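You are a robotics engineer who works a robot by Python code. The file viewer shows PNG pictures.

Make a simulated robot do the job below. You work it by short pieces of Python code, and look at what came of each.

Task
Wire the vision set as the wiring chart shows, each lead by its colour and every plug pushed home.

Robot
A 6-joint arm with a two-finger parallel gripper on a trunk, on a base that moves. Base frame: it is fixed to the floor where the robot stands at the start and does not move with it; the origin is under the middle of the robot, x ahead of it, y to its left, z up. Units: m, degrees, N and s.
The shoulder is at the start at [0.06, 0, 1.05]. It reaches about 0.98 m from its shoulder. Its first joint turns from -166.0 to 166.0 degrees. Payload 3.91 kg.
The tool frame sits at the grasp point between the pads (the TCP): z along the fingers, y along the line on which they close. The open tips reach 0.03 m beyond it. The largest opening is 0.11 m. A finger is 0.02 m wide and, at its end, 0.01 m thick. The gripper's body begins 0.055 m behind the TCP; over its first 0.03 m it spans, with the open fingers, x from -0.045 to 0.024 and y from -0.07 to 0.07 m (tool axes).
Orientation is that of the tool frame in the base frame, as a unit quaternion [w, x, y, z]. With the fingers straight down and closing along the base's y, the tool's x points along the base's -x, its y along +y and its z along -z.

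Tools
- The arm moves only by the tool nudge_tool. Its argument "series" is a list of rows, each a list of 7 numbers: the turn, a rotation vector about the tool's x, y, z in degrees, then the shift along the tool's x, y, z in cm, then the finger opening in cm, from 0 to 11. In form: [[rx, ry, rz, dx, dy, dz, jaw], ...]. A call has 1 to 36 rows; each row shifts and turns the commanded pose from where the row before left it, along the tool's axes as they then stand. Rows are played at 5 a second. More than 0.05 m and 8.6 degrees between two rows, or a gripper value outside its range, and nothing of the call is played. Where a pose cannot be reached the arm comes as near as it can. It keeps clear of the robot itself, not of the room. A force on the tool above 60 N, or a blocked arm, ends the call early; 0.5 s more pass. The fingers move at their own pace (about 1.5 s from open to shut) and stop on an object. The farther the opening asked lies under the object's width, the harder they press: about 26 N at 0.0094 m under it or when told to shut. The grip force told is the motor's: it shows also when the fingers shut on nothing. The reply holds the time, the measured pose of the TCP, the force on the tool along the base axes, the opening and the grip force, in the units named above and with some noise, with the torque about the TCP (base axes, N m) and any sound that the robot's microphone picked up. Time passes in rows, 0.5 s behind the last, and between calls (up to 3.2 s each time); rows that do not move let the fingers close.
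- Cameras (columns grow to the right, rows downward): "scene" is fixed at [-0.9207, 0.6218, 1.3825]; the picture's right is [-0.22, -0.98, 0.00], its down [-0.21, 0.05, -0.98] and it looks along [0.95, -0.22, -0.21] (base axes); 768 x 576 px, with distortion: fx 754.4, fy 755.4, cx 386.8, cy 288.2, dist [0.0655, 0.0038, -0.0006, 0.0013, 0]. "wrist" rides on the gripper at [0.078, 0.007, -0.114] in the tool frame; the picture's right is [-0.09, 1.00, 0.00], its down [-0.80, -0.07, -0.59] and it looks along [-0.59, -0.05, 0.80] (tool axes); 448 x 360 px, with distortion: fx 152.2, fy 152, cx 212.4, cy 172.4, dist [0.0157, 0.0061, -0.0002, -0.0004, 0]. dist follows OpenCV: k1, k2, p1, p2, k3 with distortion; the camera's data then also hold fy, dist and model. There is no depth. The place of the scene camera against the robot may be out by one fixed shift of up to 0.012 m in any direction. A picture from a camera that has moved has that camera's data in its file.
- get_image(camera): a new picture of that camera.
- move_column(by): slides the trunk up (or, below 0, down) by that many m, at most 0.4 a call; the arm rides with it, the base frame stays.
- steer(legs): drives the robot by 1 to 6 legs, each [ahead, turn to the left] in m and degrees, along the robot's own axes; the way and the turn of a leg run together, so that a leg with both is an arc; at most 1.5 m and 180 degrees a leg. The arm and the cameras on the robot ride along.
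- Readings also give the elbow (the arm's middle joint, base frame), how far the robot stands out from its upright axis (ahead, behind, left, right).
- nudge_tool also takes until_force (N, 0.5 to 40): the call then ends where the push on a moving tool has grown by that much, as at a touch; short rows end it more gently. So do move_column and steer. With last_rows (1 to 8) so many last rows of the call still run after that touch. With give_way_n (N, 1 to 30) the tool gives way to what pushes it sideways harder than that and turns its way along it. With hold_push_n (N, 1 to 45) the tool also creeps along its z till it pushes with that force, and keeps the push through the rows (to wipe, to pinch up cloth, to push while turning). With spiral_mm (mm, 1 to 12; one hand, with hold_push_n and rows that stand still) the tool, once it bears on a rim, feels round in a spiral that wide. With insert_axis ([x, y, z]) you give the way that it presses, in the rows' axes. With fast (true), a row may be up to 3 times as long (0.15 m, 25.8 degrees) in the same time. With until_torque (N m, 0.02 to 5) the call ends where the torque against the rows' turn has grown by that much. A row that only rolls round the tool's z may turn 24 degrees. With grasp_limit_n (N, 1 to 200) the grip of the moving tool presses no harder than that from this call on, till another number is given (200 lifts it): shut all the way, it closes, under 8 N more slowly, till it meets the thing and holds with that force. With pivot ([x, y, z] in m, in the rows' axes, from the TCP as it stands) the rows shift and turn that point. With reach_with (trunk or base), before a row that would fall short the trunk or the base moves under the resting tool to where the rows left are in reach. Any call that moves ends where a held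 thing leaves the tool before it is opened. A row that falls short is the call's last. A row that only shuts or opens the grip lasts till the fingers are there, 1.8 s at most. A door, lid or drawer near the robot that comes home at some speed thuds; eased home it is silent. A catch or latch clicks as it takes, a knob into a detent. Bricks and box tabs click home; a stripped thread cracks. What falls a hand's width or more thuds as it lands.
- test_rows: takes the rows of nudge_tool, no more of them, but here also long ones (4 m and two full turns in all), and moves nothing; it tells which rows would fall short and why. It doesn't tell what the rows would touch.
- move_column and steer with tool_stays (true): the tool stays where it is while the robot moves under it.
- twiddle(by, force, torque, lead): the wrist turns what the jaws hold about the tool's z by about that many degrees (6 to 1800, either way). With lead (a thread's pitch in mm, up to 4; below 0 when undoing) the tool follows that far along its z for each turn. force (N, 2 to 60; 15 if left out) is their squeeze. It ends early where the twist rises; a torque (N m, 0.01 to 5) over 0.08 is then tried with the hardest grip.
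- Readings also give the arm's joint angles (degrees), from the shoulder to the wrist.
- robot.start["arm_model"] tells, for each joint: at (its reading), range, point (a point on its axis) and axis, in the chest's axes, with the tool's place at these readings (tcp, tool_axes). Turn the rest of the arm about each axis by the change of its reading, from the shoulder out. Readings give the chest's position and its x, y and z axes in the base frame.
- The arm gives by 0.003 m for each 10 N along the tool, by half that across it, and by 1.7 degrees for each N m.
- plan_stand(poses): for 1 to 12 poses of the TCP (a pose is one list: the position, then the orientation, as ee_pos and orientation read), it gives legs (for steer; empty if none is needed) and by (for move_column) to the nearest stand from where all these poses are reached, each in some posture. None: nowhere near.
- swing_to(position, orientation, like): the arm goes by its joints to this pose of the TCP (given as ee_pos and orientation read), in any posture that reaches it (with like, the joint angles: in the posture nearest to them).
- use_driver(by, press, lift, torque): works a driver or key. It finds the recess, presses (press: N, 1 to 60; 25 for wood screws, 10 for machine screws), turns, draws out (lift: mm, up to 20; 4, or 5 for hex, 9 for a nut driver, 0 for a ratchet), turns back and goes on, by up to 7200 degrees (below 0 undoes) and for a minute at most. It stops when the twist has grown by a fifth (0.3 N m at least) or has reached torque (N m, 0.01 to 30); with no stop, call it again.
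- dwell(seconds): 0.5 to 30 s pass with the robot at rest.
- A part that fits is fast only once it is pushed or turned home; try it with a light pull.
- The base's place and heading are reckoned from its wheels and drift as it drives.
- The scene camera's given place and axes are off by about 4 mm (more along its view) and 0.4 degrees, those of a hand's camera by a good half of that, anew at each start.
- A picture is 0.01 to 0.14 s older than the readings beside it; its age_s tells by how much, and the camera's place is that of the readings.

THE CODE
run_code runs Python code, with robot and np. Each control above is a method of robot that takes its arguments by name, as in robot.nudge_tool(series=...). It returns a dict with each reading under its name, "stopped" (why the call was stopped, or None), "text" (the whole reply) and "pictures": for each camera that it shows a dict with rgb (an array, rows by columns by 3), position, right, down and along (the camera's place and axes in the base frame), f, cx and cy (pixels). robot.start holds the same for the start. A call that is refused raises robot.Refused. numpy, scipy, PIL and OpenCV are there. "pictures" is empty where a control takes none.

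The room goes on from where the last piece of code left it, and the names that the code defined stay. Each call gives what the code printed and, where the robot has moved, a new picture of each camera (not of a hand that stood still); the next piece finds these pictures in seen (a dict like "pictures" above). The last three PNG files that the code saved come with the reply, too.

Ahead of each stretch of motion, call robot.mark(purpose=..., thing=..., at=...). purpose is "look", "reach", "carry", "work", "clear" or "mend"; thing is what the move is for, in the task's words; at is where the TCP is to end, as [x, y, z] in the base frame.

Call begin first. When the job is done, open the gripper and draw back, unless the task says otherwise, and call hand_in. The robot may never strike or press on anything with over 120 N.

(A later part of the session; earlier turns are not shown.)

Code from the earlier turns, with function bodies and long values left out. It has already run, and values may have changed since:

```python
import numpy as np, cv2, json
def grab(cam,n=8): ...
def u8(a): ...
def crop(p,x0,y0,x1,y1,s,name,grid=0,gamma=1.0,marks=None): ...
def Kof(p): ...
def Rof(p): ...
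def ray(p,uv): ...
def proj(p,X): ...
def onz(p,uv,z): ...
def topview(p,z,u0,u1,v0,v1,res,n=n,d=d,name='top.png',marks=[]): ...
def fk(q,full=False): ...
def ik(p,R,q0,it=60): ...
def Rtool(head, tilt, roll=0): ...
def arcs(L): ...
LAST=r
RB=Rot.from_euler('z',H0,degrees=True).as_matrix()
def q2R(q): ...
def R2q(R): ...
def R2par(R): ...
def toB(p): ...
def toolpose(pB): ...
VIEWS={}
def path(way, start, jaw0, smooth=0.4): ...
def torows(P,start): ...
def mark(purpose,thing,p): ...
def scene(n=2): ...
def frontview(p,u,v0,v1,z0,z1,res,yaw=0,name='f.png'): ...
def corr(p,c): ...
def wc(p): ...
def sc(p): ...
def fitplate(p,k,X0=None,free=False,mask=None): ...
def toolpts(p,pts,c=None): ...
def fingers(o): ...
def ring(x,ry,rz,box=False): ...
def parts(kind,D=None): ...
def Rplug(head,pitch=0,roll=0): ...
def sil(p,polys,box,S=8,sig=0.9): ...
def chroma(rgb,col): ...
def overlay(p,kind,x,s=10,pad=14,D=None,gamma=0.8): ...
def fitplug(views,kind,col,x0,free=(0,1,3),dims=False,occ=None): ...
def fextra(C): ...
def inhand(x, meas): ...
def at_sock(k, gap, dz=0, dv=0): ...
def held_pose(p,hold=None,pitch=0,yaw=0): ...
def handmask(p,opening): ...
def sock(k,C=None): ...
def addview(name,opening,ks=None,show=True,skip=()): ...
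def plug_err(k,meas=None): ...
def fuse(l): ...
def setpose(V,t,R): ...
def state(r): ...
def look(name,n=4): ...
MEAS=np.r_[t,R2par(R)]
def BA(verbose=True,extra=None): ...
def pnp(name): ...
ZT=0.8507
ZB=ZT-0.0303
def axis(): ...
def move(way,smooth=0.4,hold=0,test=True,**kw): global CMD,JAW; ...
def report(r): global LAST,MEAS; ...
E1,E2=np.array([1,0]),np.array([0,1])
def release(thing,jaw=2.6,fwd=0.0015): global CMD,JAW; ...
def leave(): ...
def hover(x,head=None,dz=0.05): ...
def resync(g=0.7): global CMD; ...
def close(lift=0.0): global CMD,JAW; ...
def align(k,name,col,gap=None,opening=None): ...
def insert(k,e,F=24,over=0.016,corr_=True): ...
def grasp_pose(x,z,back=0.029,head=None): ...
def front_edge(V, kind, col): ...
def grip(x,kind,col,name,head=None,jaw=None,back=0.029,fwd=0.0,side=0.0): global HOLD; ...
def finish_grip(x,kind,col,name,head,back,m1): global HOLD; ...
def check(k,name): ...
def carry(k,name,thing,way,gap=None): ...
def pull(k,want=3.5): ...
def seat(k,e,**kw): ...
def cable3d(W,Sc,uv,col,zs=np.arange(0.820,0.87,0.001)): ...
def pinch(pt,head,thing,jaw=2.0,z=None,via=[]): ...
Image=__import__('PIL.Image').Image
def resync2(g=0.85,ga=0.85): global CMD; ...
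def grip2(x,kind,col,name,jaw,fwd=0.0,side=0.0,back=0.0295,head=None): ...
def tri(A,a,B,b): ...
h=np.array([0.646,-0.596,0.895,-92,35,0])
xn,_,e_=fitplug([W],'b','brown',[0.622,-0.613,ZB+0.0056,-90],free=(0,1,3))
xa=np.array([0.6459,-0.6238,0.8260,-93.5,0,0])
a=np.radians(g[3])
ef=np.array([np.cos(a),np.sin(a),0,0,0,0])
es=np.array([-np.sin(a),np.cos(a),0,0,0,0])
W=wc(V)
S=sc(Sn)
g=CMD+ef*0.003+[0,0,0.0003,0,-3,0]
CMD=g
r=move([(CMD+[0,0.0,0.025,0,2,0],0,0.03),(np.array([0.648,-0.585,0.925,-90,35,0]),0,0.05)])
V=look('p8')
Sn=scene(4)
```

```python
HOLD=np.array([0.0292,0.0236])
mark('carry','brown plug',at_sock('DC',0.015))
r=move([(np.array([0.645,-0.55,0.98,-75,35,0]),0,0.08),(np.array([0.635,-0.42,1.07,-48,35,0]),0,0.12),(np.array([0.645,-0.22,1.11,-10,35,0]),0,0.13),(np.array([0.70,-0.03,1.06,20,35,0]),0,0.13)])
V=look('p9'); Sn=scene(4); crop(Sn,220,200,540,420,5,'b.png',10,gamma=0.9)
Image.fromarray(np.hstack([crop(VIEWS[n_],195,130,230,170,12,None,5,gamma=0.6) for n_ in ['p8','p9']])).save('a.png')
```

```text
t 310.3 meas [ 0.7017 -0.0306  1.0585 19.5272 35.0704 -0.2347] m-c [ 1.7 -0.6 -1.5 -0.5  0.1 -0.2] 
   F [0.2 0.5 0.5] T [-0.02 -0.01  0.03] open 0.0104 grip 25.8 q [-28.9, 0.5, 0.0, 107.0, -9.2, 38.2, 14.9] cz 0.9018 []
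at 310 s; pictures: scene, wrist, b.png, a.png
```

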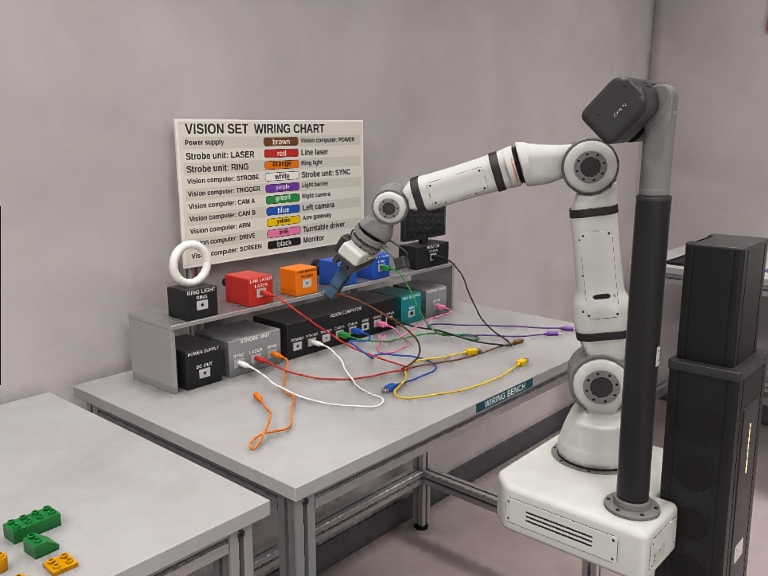

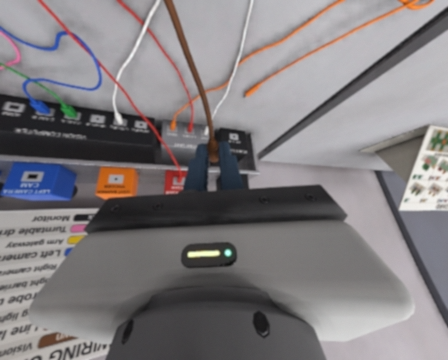

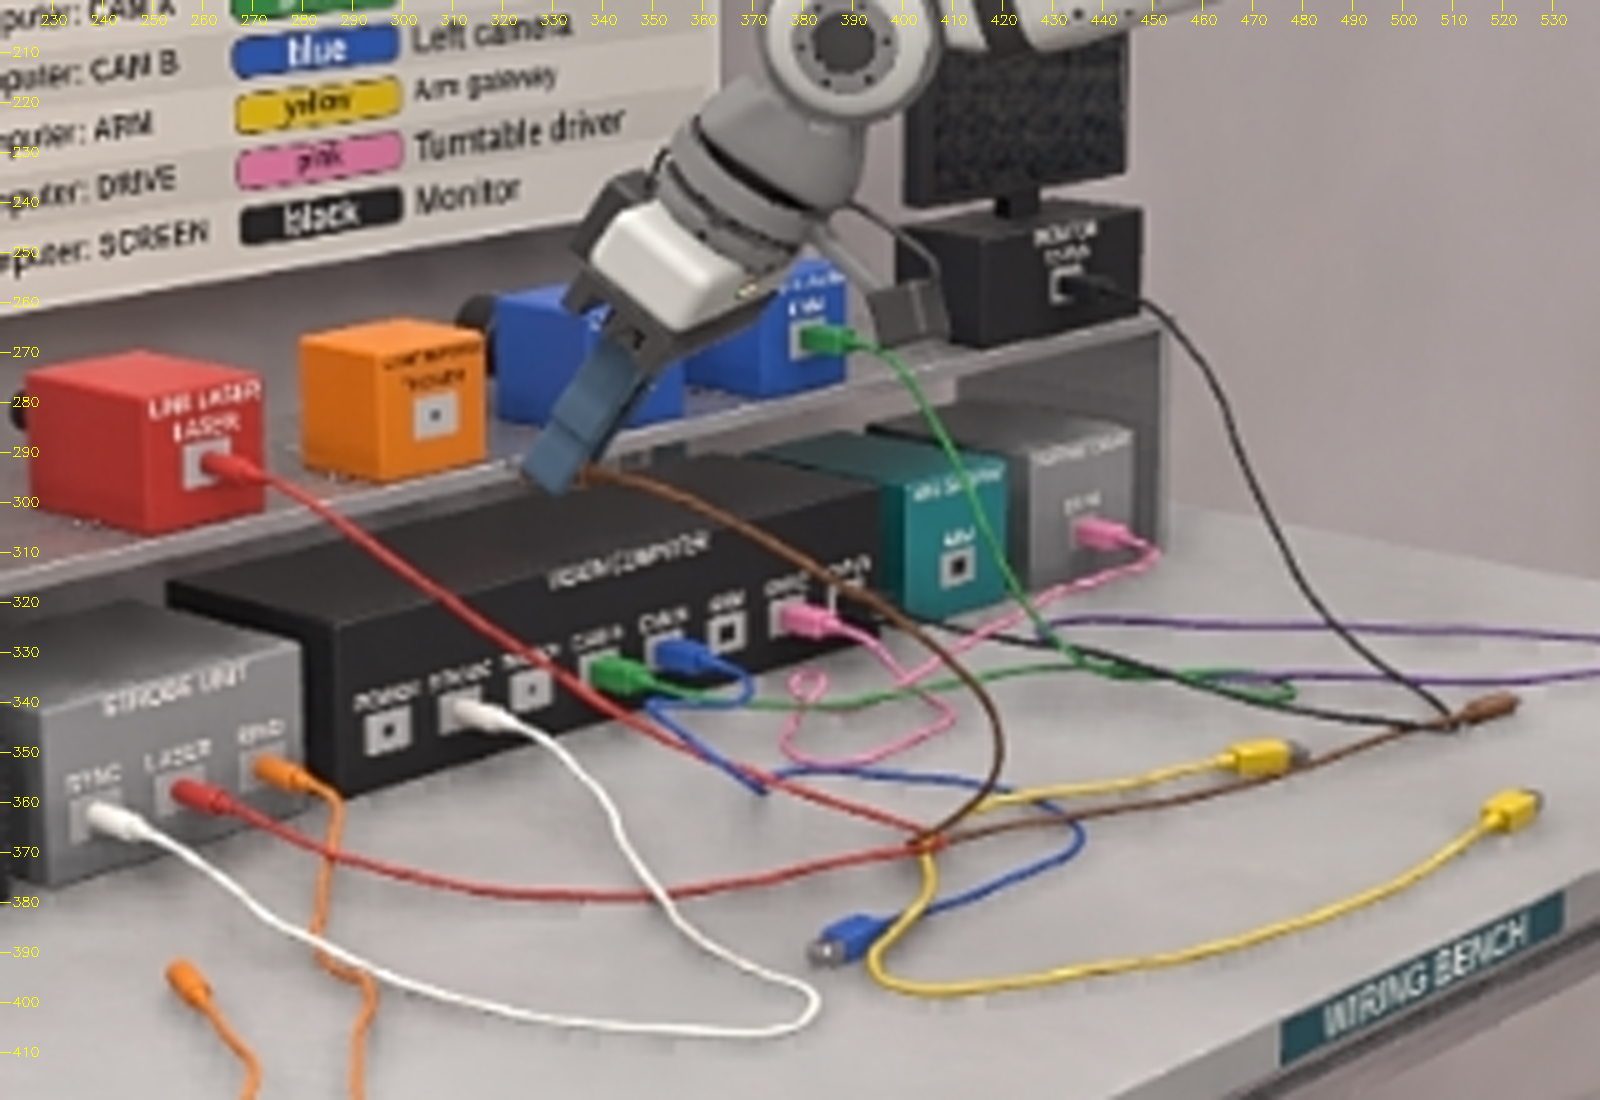

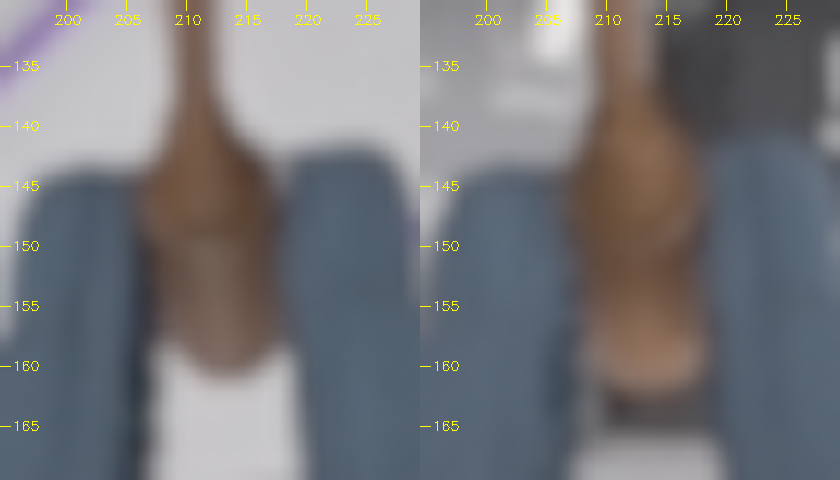

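```python
err=carry('DC','p10','brown plug',[(np.array([0.80,0.085,0.95,14,35,0]),0,0.12),(at_sock('DC',0.045,0.016),0,0.08)],gap=0.016)
Sn=scene(6); crop(Sn,180,280,540,450,4.5,'b.png',10,gamma=0.9)
Image.fromarray(np.hstack([crop(VIEWS[n_],195,130,230,170,12,None,5,gamma=0.6) for n_ in ['l3','o5','p10']])).save('c.png')
```

```text
t 315.1 meas [ 0.9157  0.1191  0.8728 -0.9267 35.3151  0.0241] m-c [ 1.3 -1.7  0.2  0.   0.3  0. ] 
   F [-0.1 -0.3  0. ] T [-0.02  0.    0.02] open 0.0104 grip 26.3 q [-34.5, 48.2, 0.0, 63.2, -29.8, 42.6, 53.1] cz 0.9019 []

   DC: gap 14.5 side -1.6 up 0.3 mm, yaw 0.0 pitch 0.3
   DC: gap 14.5 side -1.6 up 0.3 mm, yaw 0.0 pitch 0.3
at 315 s; pictures: scene, wrist, a.png, b.png, c.png
```

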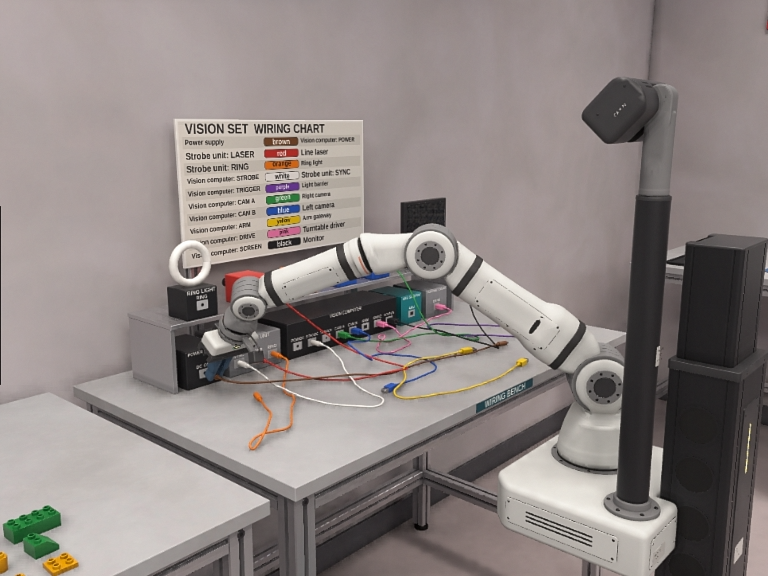

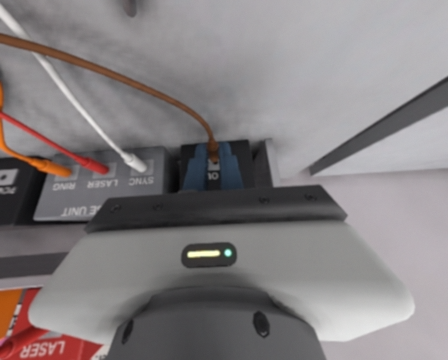

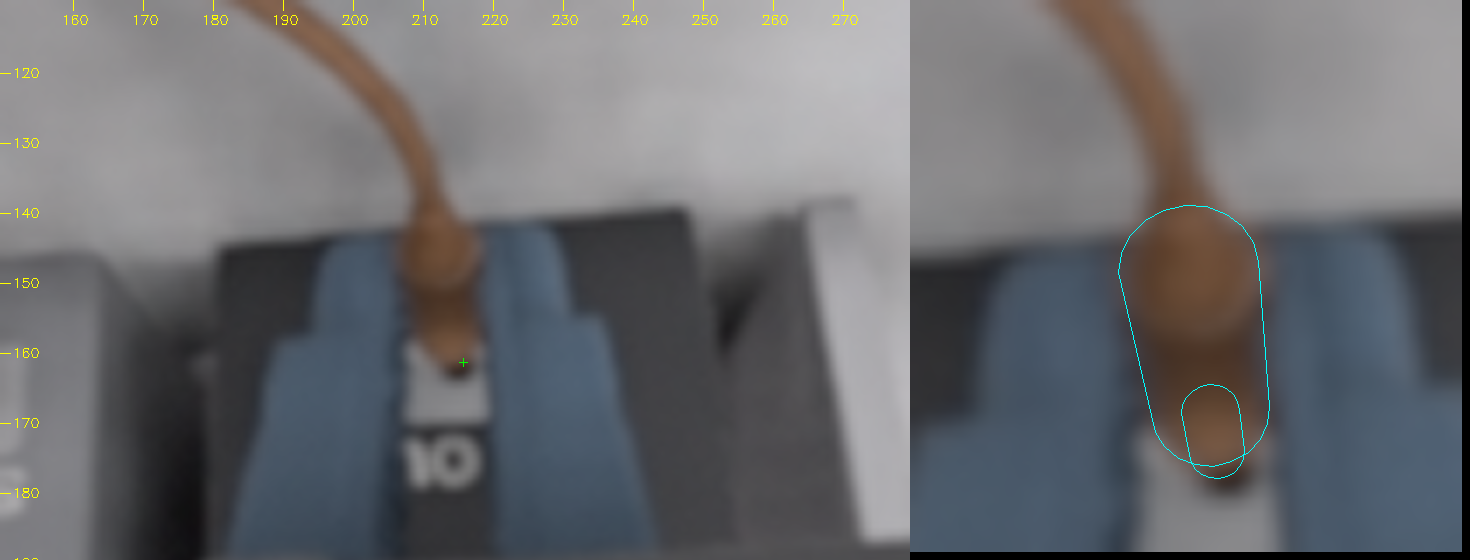

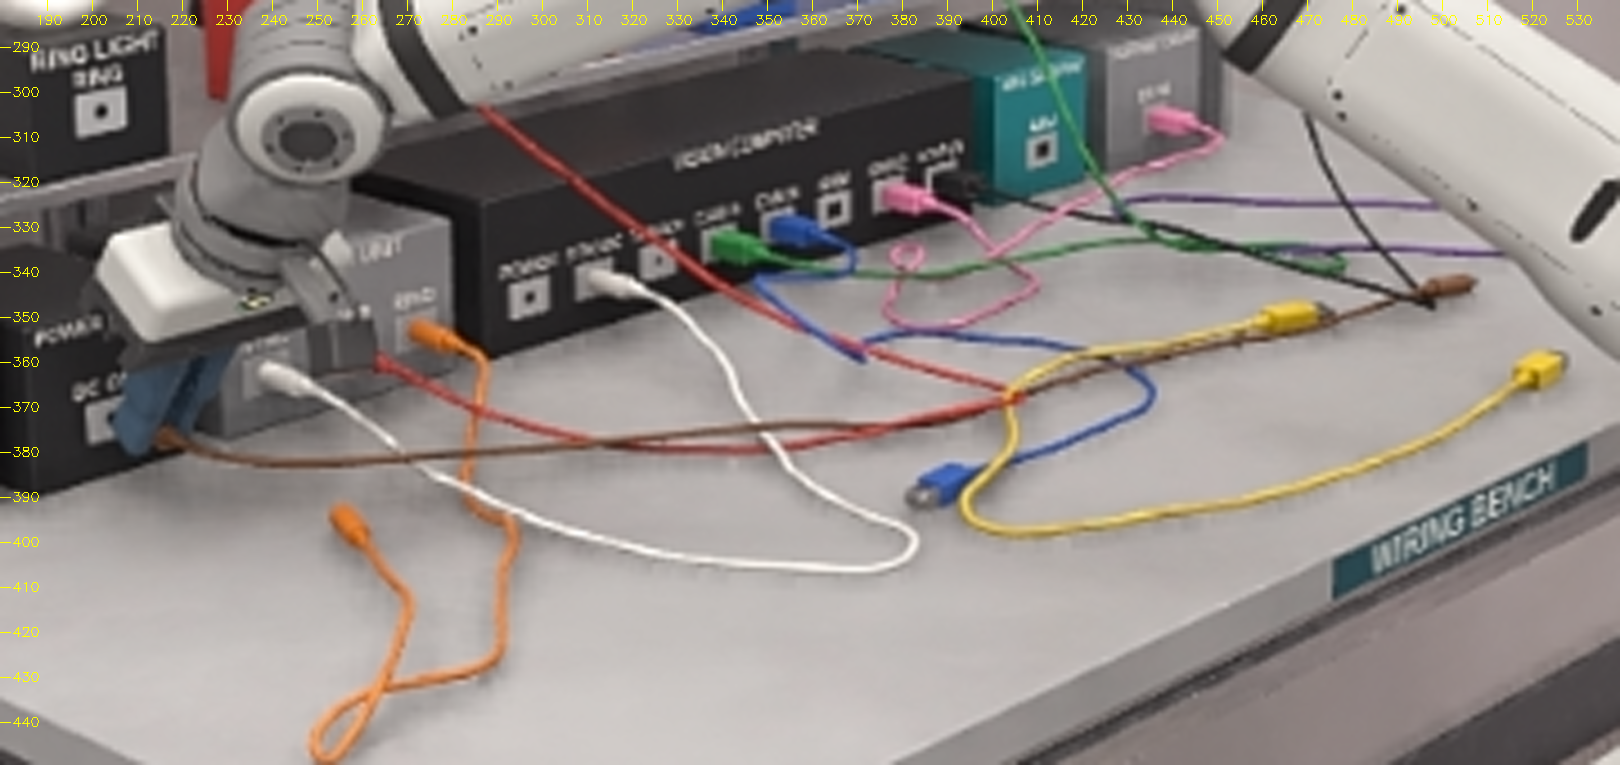

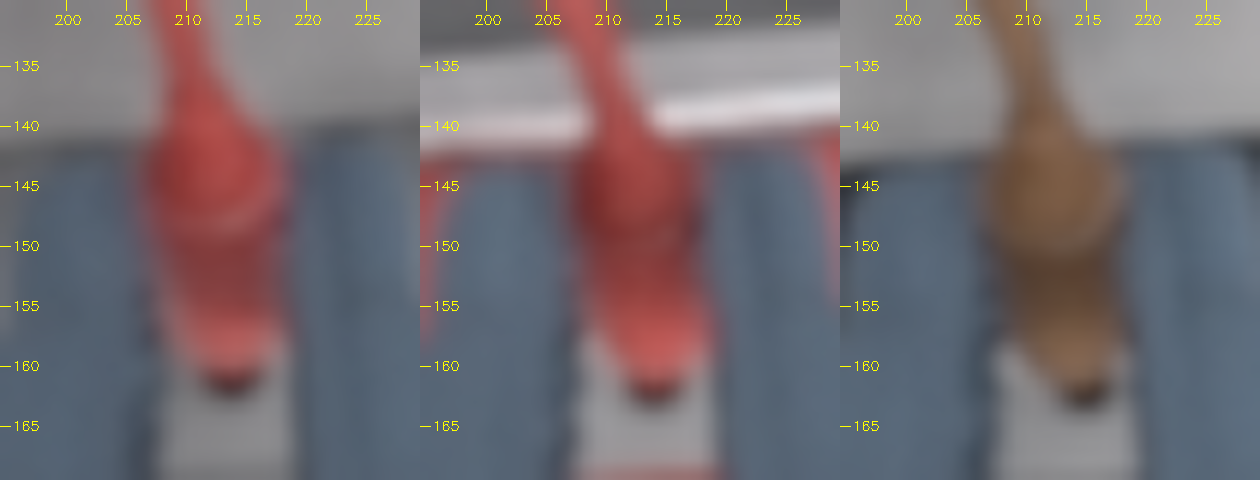

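```python
ok=seat('DC',np.array([-15.0,-1.2,0.4])); print(ok)
Sn=scene(8); topview(sc(Sn),ZB+0.005,0.42,1.0,-0.88,0.33,0.0007,n=E1,d=E2,name='b.png'); crop(Sn,390,320,540,380,11,'a.png',10,gamma=0.8)
xo,_,e_=fitplug([wc(VIEWS['m1']),sc(Sn)],'b','orange',[0.825,0.095,ZB+0.0056,-20],free=(0,1,3)); print(xo,e_)
```

```text
t 318.3 meas [ 0.9311  0.1208  0.8723 -1.1285 34.6825 -0.4127] m-c [-0.  -0.9  0.1 -0.2 -0.3 -0.4] 
   F [-7.2 -2.   2. ] T [-0.03  0.08 -0.03] open 0.0104 grip 25.7 q [-33.9, 51.2, 0.0, 57.3, -27.7, 45.7, 50.0] cz 0.9014 ['heard: snap', 'stopped in row 14: the force on the tool changed by as much as was asked; the commanded pose now lies on the r']
   heard: snap
   DC: gap -0.6 side 0.1 up -0.5 mm, yaw -0.2 pitch -0.3
t 319.7 meas [ 0.9301  0.1208  0.8722 -1.1499 35.7528 -0.12  ] m-c [ 4.  -1.  -0.1 -0.2  0.8 -0.1] 
   F [ 8.8 -1.9  3.1] T [-0.03 -0.27 -0.02] open 0.0104 grip 25.7 q [-34.1, 50.4, 0.0, 59.3, -29.4, 43.8, 52.0] cz 0.9009 ['mean force: [6.83, 3.73, 2.93]']
   DC: gap 0.0 side 0.2 up -0.1 mm, yaw -0.2 pitch 0.8
   PULL 7.7 N
True
[  0.8209   0.0947   0.826  -24.2153   0.       0.    ] 0.05881737694884444
at 320 s; pictures: scene, wrist, b.png, a.png
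```

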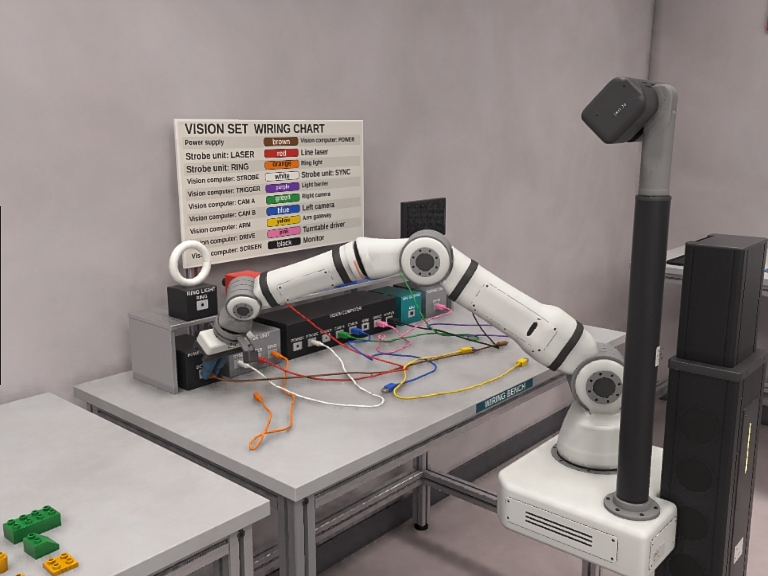

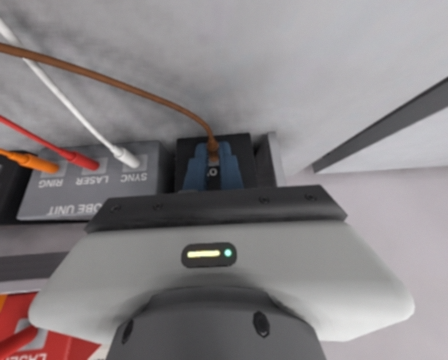

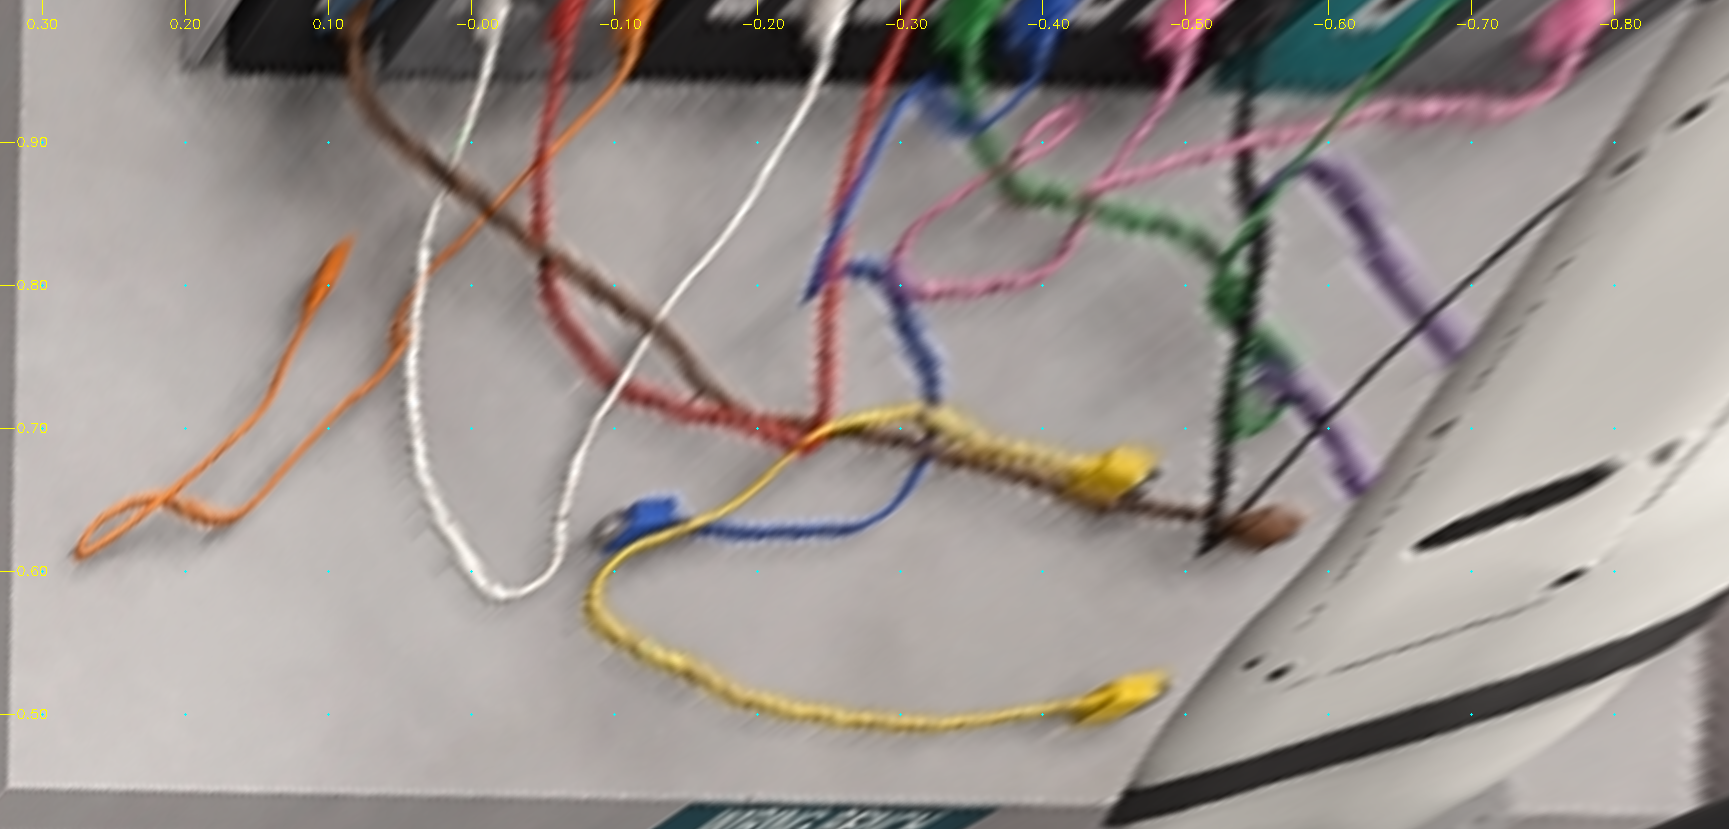

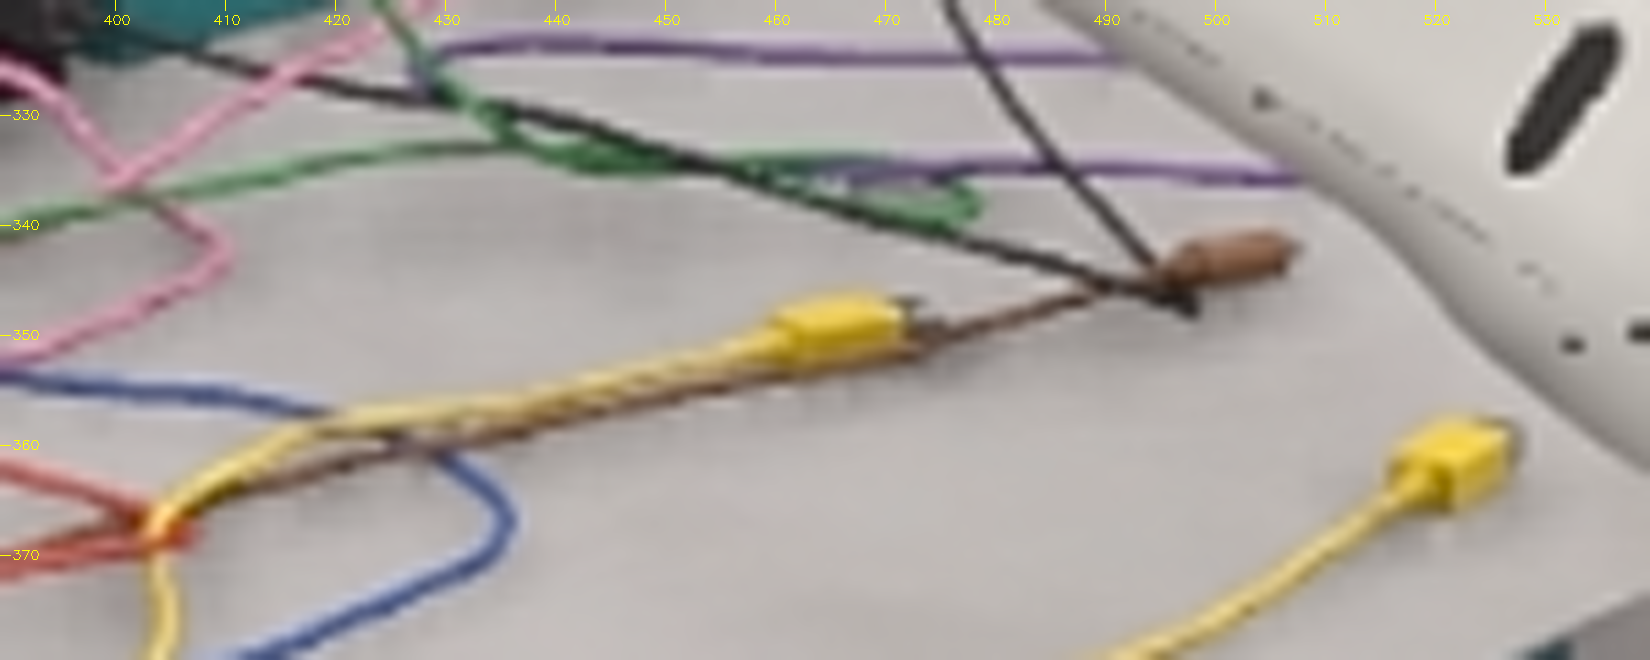

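```python
release('brown plug',jaw=2.4,fwd=0.0035); resync2(0.6,0.3)
h=hover(xo); mark('reach','orange plug',h)
r=move([(CMD+[-0.03,0,0.04,0,0,0],None,0.09),(h+[0.035,0.003,0.018,8,0,0],2.6,0.1),(h,2.6,0.06)])
V=look('q1'); Sn=scene(4)
xo,_,e_=fitplug([wc(V),sc(Sn)],'b','orange',xo[:4],free=(0,1,3)); print(xo,e_)
Image.fromarray(np.hstack([overlay(wc(V),'b',xo),overlay(sc(Sn),'b',xo),crop(V,152,60,272,180,4.67,None,gamma=0.7)[:560]])).save('a.png')
```

```text
t 320.4 meas [ 0.9306  0.1206  0.871  -1.2145 35.172  -0.0594] m-c [ 1.  -1.1 -1.2 -0.2  0.2 -0.1] 
   F [0.4 0.7 0.6] T [-0.03 -0.01  0.  ] open 0.0236 grip 0.1 q [-33.9, 50.7, 0.0, 58.5, -28.3, 44.5, 51.0] cz 0.9008 []
t 323.3 meas [  0.7948   0.1065   0.9004 -24.0966  35.4738   0.1826] m-c [ 0.3 -0.1 -1.   0.1  0.5  0.2] 
   F [ 0.5 -0.4 -0.1] T [0.01 0.02 0.  ] open 0.0259 grip 0.1 q [-43.0, 36.5, 0.0, 80.3, -40.6, 55.2, 88.7] cz 0.9008 []
[  0.8198   0.0952   0.826  -25.906    0.       0.    ] 0.0730729136306338
at 323 s; pictures: scene, wrist, a.png
```

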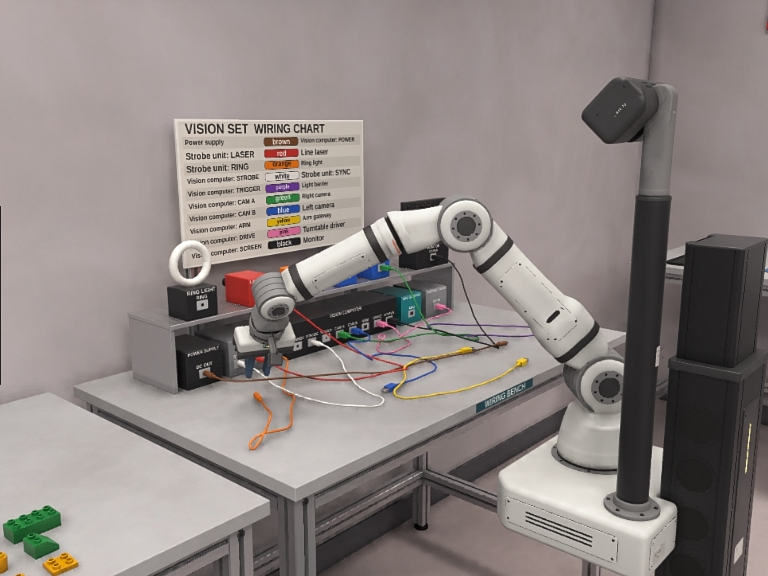

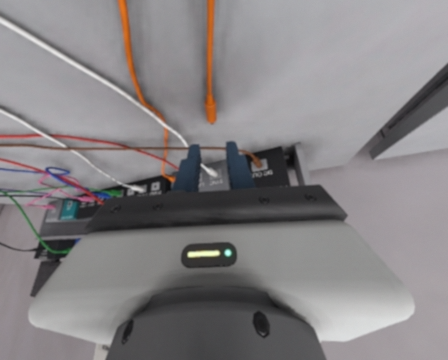

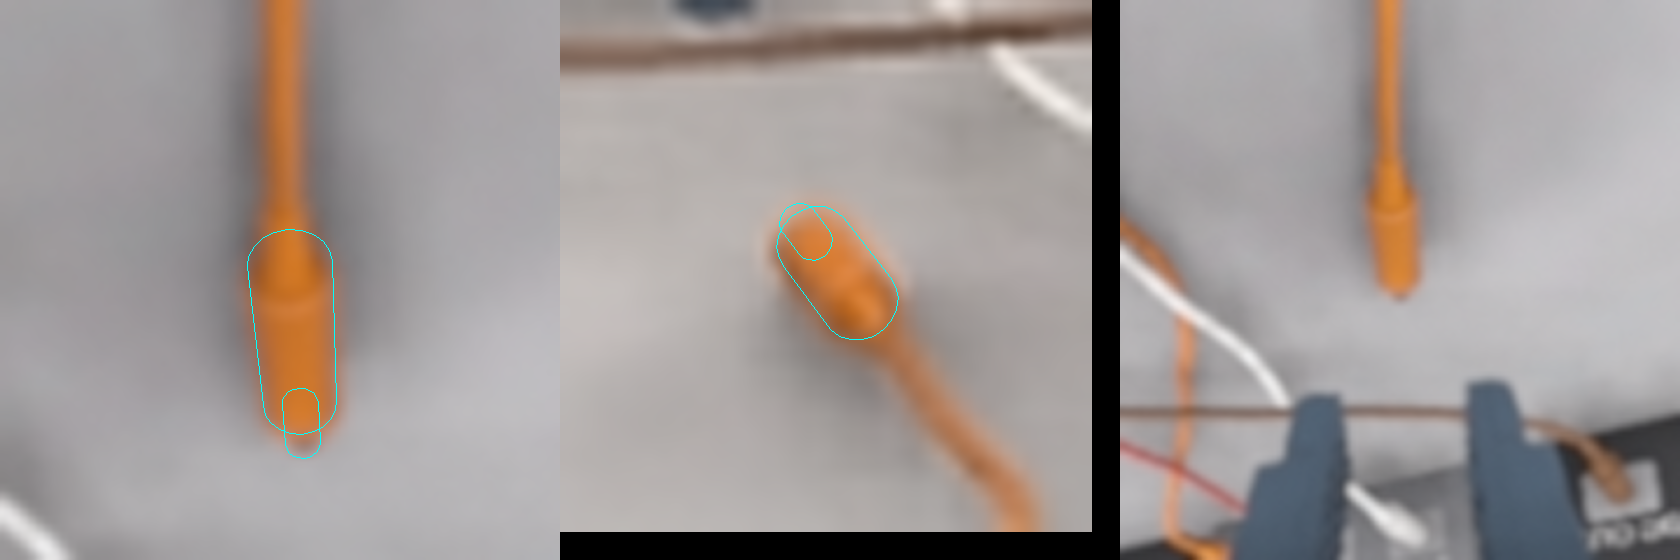

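```python
def grip3(x,kind,col,name,jaw,fwd=0.0,side=0.0,back=0.0295,head=None,dz=0.0004):
    g=grasp_pose(x,ZT+dz,back,head); mark('reach',col+' plug',g); a=np.radians(g[3]); ef=np.array([np.cos(a),np.sin(a),0,0,0,0]); es=np.array([-np.sin(a),np.cos(a),0,0,0,0])
    p1=g+ef*fwd+es*side
    r=move([(p1+[0,0,0.014,0,0,0],jaw,0.07),(p1+[0,0,0.003,0,0,0],jaw,0.03)]+([(p1+[0,0,0.0006,0,0,0],jaw,0.012)] if fwd or side else [])+[(g,jaw,0.02 if fwd or side else 0.01)],smooth=0.2); m1=MEAS.copy()
    F=RB.T@np.array(r['wrist_force'])
    if F[2]>7: print('PRESSING',F); return None
    return finish_grip(x,kind,col,name,head,back,m1)
xo=np.array([0.8203,0.0951,0.826,-25.3,0,0]); resync2(0.85,0.8)
V=grip3(xo,'b','orange','q2',2.6)
Image.open('a.png').save('b.png')
assert V is not None and 0.008<LAST['opening']<0.0125
err=carry('RING','q3','orange plug',[(CMD+[0,0,0.03,0,0,0],0,0.04),(np.array([0.80,0.11,0.95,-16,35,0]),0,0.08),(np.array([0.84,0.115,1.018,-4,35,0]),0,0.09)],gap=0.016)
Image.fromarray(np.hstack([crop(VIEWS[n_],195,130,230,170,12,None,5,gamma=0.6) for n_ in ['l3','o5','q2','q3']])).save('c.png')
```

```text
t 325.0 meas [  0.7938   0.1072   0.8526 -25.4558  34.8576  -0.039 ] m-c [ 0.2 -0.5  1.5 -0.2 -0.1 -0. ] 
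   F [ 0.5 -0.3  0. ] T [ 0.03  0.   -0.04] open 0.0259 grip 0.1 q [-43.0, 39.9, 0.0, 82.0, -42.2, 52.3, 93.4] cz 0.9008 []
t 325.8 meas [  0.7944   0.1074   0.8505 -25.4209  34.8352  -0.1061] m-c [ 0.8 -0.3 -0.6 -0.1 -0.2 -0.1] 
   F [0.4 0.1 0.5] T [ 0.   -0.05  0.  ] open 0.0108 grip 25.7 q [-43.0, 40.0, 0.0, 82.0, -42.2, 52.3, 93.4] cz 0.9008 ['mean force: [0.06, 0.06, 0.01]']
HOLD [0.0291 0.0254]
t 330.3 meas [ 0.9162  0.1149  1.0237 -1.134  34.9762 -0.2252] m-c [-0.5 -1.  -1.  -0.2 -0.  -0.2] 
   F [0.2 0.1 0.2] T [-0.05 -0.02  0.01] open 0.0108 grip 26.1 q [-34.2, 45.4, 0.0, 44.7, -22.2, 62.2, 40.9] cz 0.9008 []
POWER(0.4,0.1|6)
   RING: gap 16.5 side -1.2 up -1.0 mm, yaw -0.2 pitch -0.0
   pnp 1 [-0.1  -0.09  0.04 -0.01  0.01 -0.01]
   RING: gap 16.6 side -1.3 up -1.0 mm, yaw -0.2 pitch -0.0
at 330 s; pictures: scene, wrist, b.png, a.png, c.png
```

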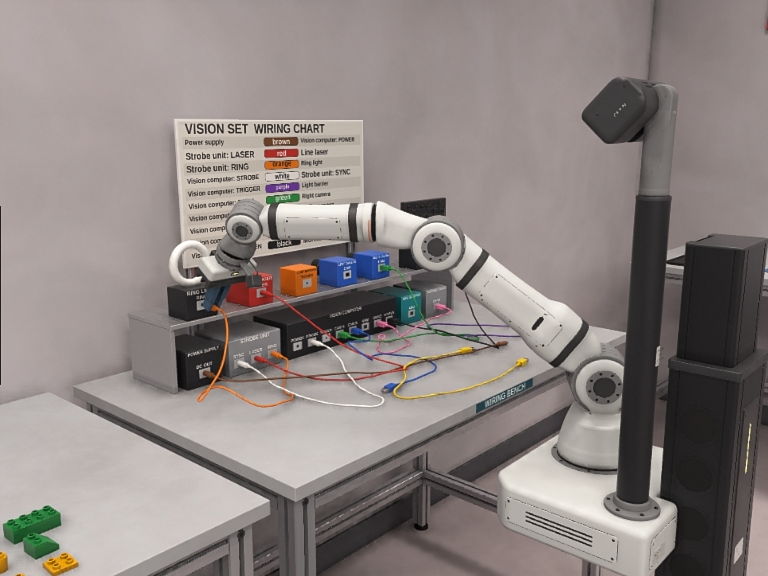

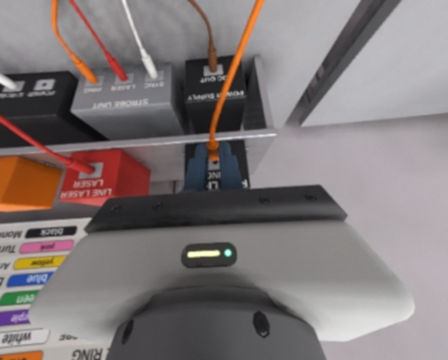

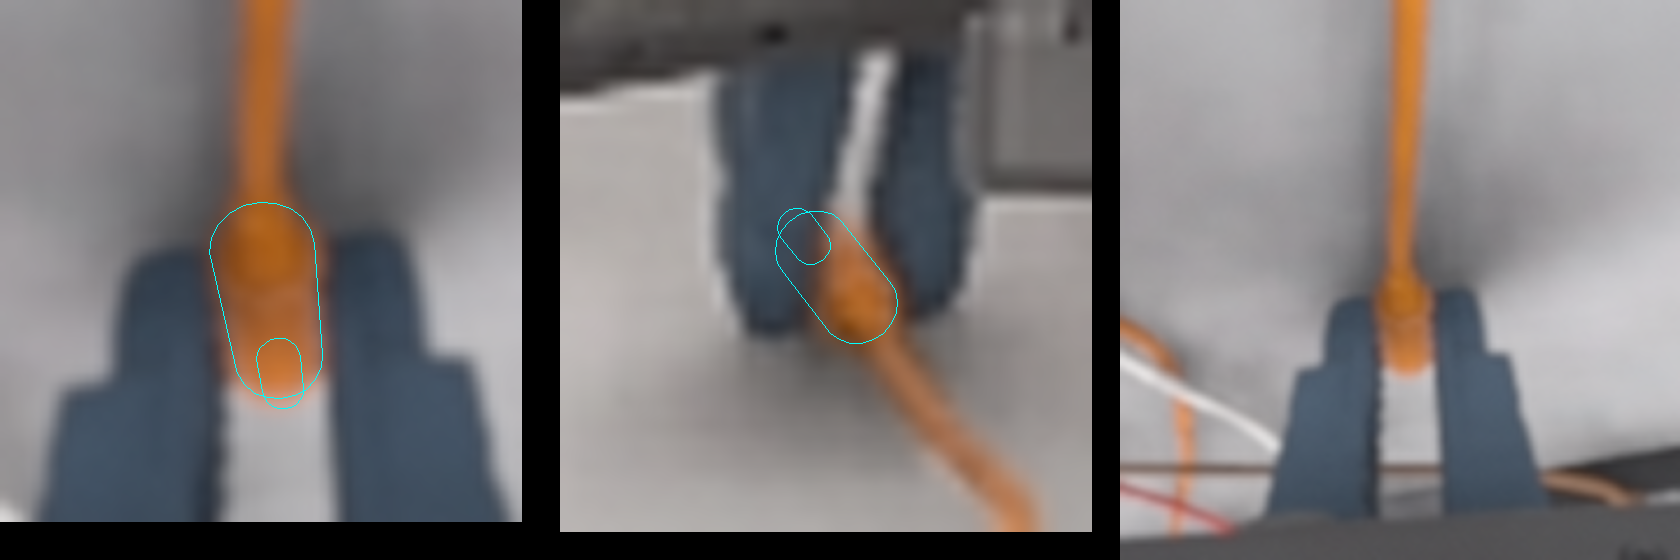

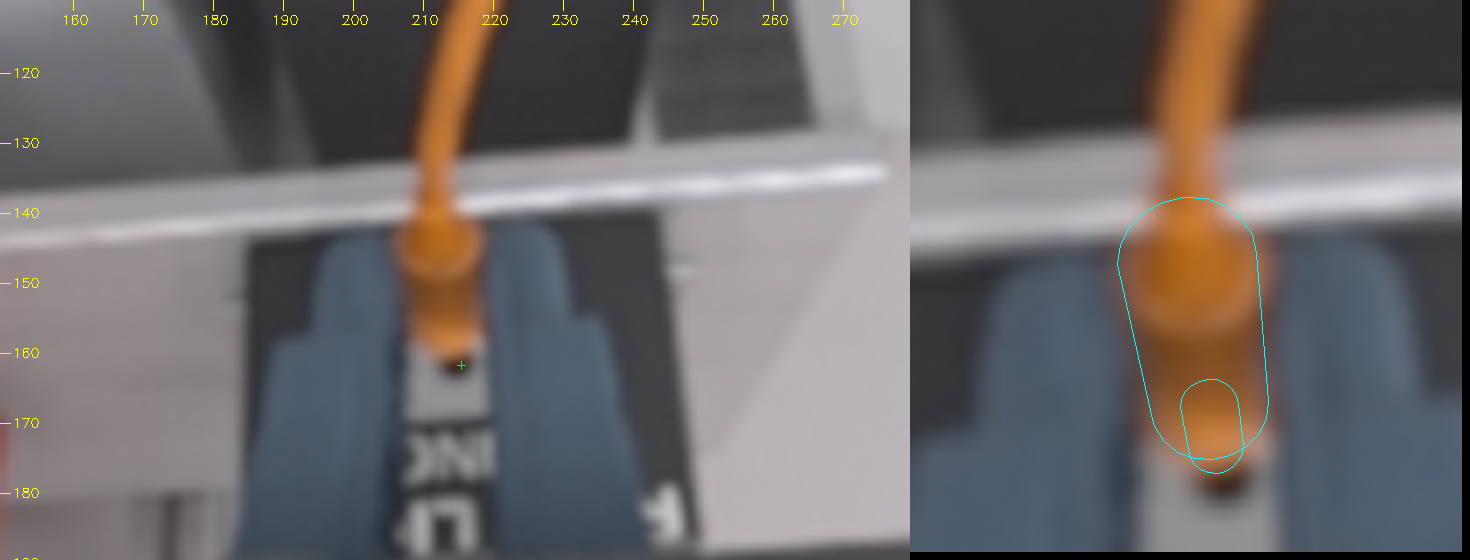

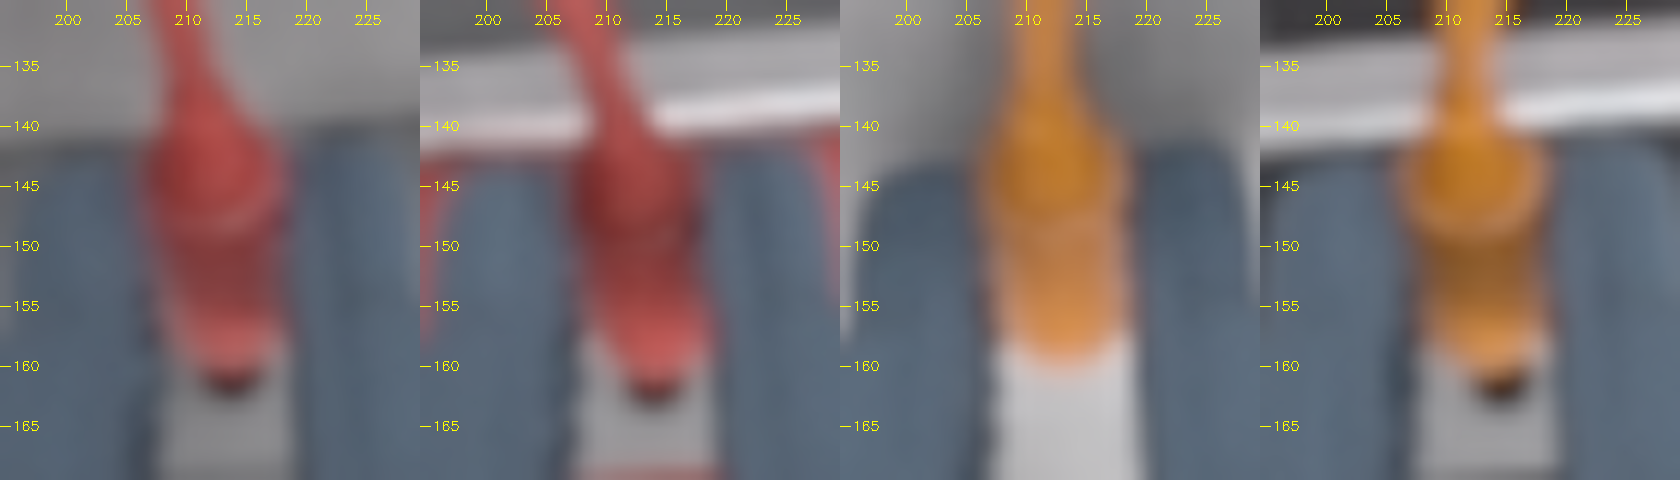

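```python
def pull(k,want=3.0):
    Fu=(RB.T@np.array(LAST['wrist_force']))[0]; d_=np.clip((want-Fu)/2.4e3,0.0005,0.007)
    r=move([(CMD-axis()*d_,0,0.012)],smooth=0.2,hold=2,test=False); e=plug_err(k); f=(RB.T@np.array(r['mean force']))[0]; print('   PULL %.1f N'%f); return f
ok=seat('RING',np.array([-16.5,-1.0,-0.5])); print(ok)
Sn=scene(8); crop(Sn,390,320,540,380,11,'a.png',10,gamma=0.8)
xy,_,e_=fitplug([sc(Sn)],'r','yellow',[0.665,-0.455,ZB+0.0056,-100],free=(0,1,3)); print(xy,e_)
```

```text
t 333.9 meas [ 0.9335  0.1165  1.0254 -1.4767 34.0794 -0.1893] m-c [ 0.  -0.1  0.2 -0.5 -0.9 -0.2] 
   F [-5.  -0.3 -0.9] T [-0.05  0.14 -0.04] open 0.0104 grip 26.1 q [-33.4, 50.7, 0.0, 34.4, -20.5, 67.4, 38.2] cz 0.9017 ['heard: snap', 'stopped in row 15: the force on the tool changed by as much as was asked; the commanded pose now lies on the r']
   heard: snap
   RING: gap -0.4 side 0.5 up 0.2 mm, yaw -0.5 pitch -0.9
t 334.9 meas [ 0.9326  0.115   1.0245 -1.1115 34.9873  0.0441] m-c [ 2.4 -1.7 -0.7 -0.1 -0.   0. ] 
   F [ 2.6 -0.8 -0.6] T [-0.02 -0.06 -0.04] open 0.0104 grip 25.5 q [-33.4, 49.1, 0.0, 37.7, -21.1, 64.8, 38.8] cz 0.9016 ['mean force: [2.01, 1.25, -1.39]']
   RING: gap 0.1 side -0.7 up -0.2 mm, yaw -0.1 pitch -0.0
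   PULL 2.4 N
True
[   0.6622   -0.4554    0.826  -104.8307    0.        0.    ] 0.08157178677870867
at 335 s; pictures: scene, wrist, a.png
```

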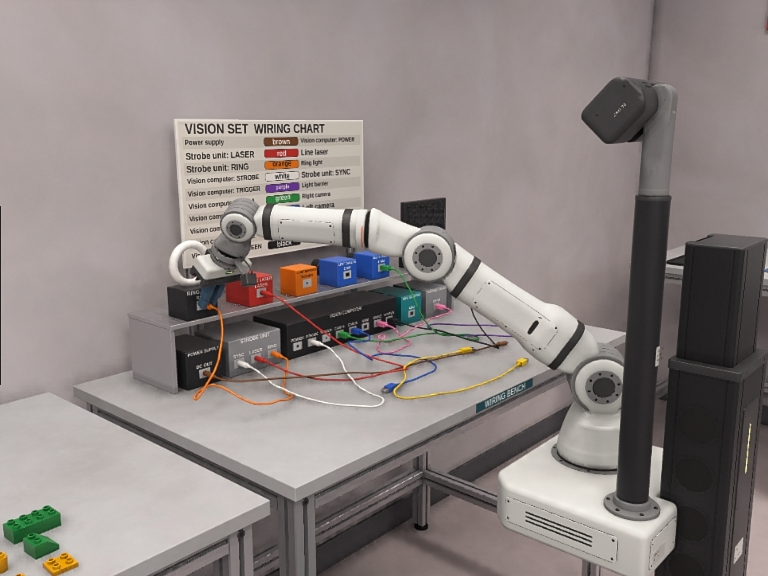

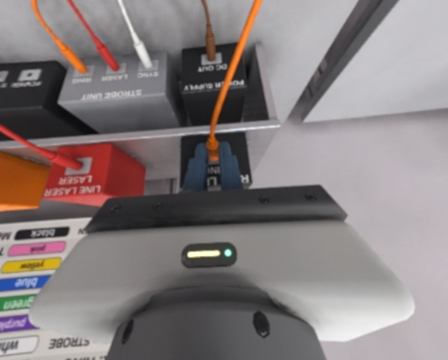

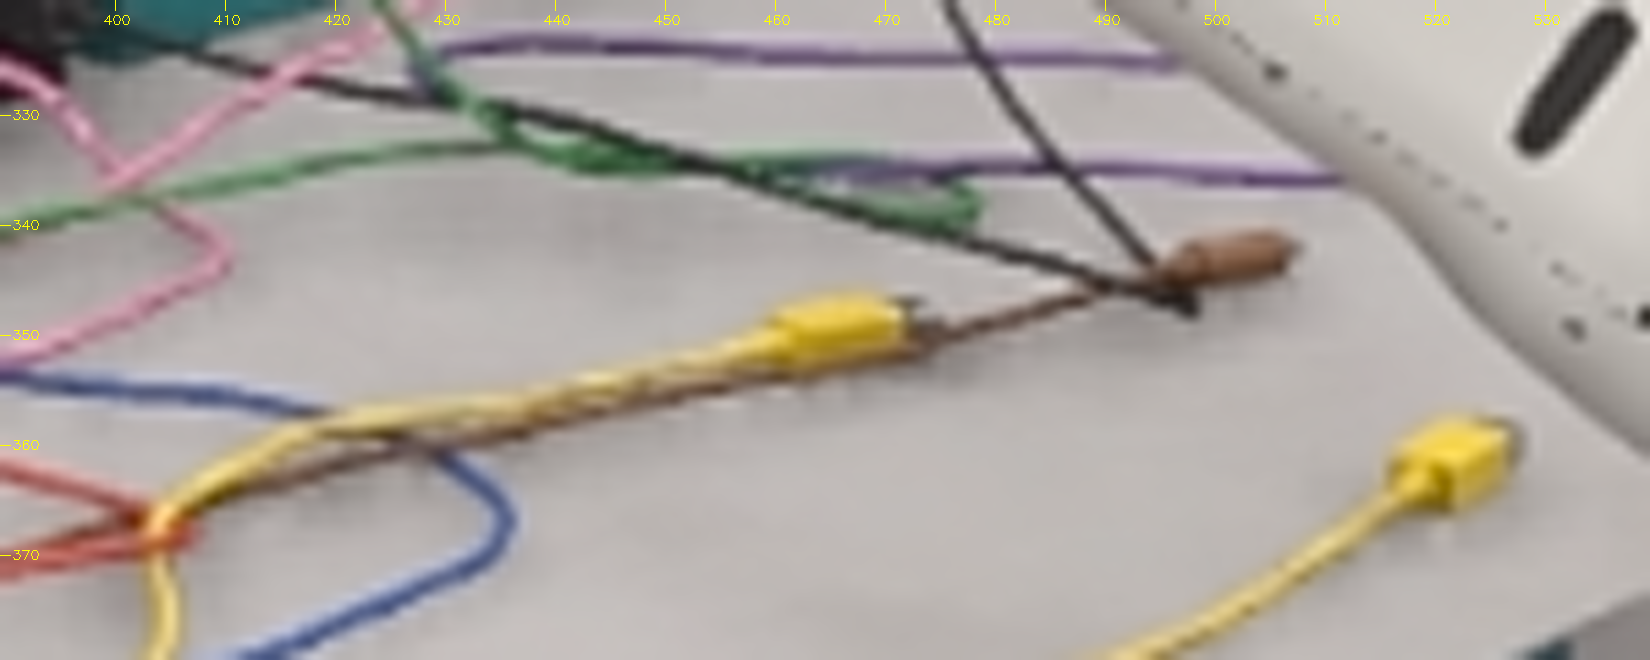

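```python
release('orange plug',jaw=2.4,fwd=0.002); resync2(0.6,0.3)
h=hover(xy)+[0,0,0.005,0,0,0]; mark('reach','yellow plug',h)
r=move([leave(),(np.array([0.77,-0.06,1.07,-30,35,0]),2.8,0.17),(np.array([0.68,-0.32,1.0,-82,35,0]),2.8,0.17),(h,2.8,0.09)])
V=look('r1'); Sn=scene(6); W=wc(V); S=sc(Sn)
xy,_,e_=fitplug([W,S],'r','yellow',xy[:4],free=(0,1,2,3)); print(xy,e_)
Image.fromarray(np.hstack([overlay(W,'r',xy),overlay(S,'r',xy)])).save('b.png')
crop(V,140,30,300,190,7,'a.png',10,gamma=0.8)
topview(W,ZB+0.003,0.56,0.76,-0.62,-0.34,0.0002,n=E1,d=E2,name='c.png')
```

```text
t 335.8 meas [ 0.9334  0.1162  1.0242 -1.1359 34.8619  0.0217] m-c [ 1.2 -0.4 -1.  -0.2 -0.1  0. ] 
   F [ 0.5 -0.5  0.2] T [-0.03 -0.02 -0.02] open 0.0237 grip 0.2 q [-33.4, 49.7, 0.0, 36.7, -21.0, 65.3, 38.7] cz 0.9017 []
t 341.9 meas [   0.6698   -0.4268    0.9089 -104.9328   34.9624   -0.198 ] m-c [ 0.2  0.6  2.5 -0.1 -0.  -0.2] 
   F [ 0.7 -0.6 -0.1] T [-0.   -0.02 -0.02] open 0.0276 grip 0.0 q [6.0, 16.7, 0.0, 111.1, -38.7, 64.6, 120.0] cz 0.9016 []
[   0.6619   -0.4573    0.8254 -112.7816    0.        0.    ] 0.09733453588783388
at 342 s; pictures: scene, wrist, b.png, a.png, c.png
```

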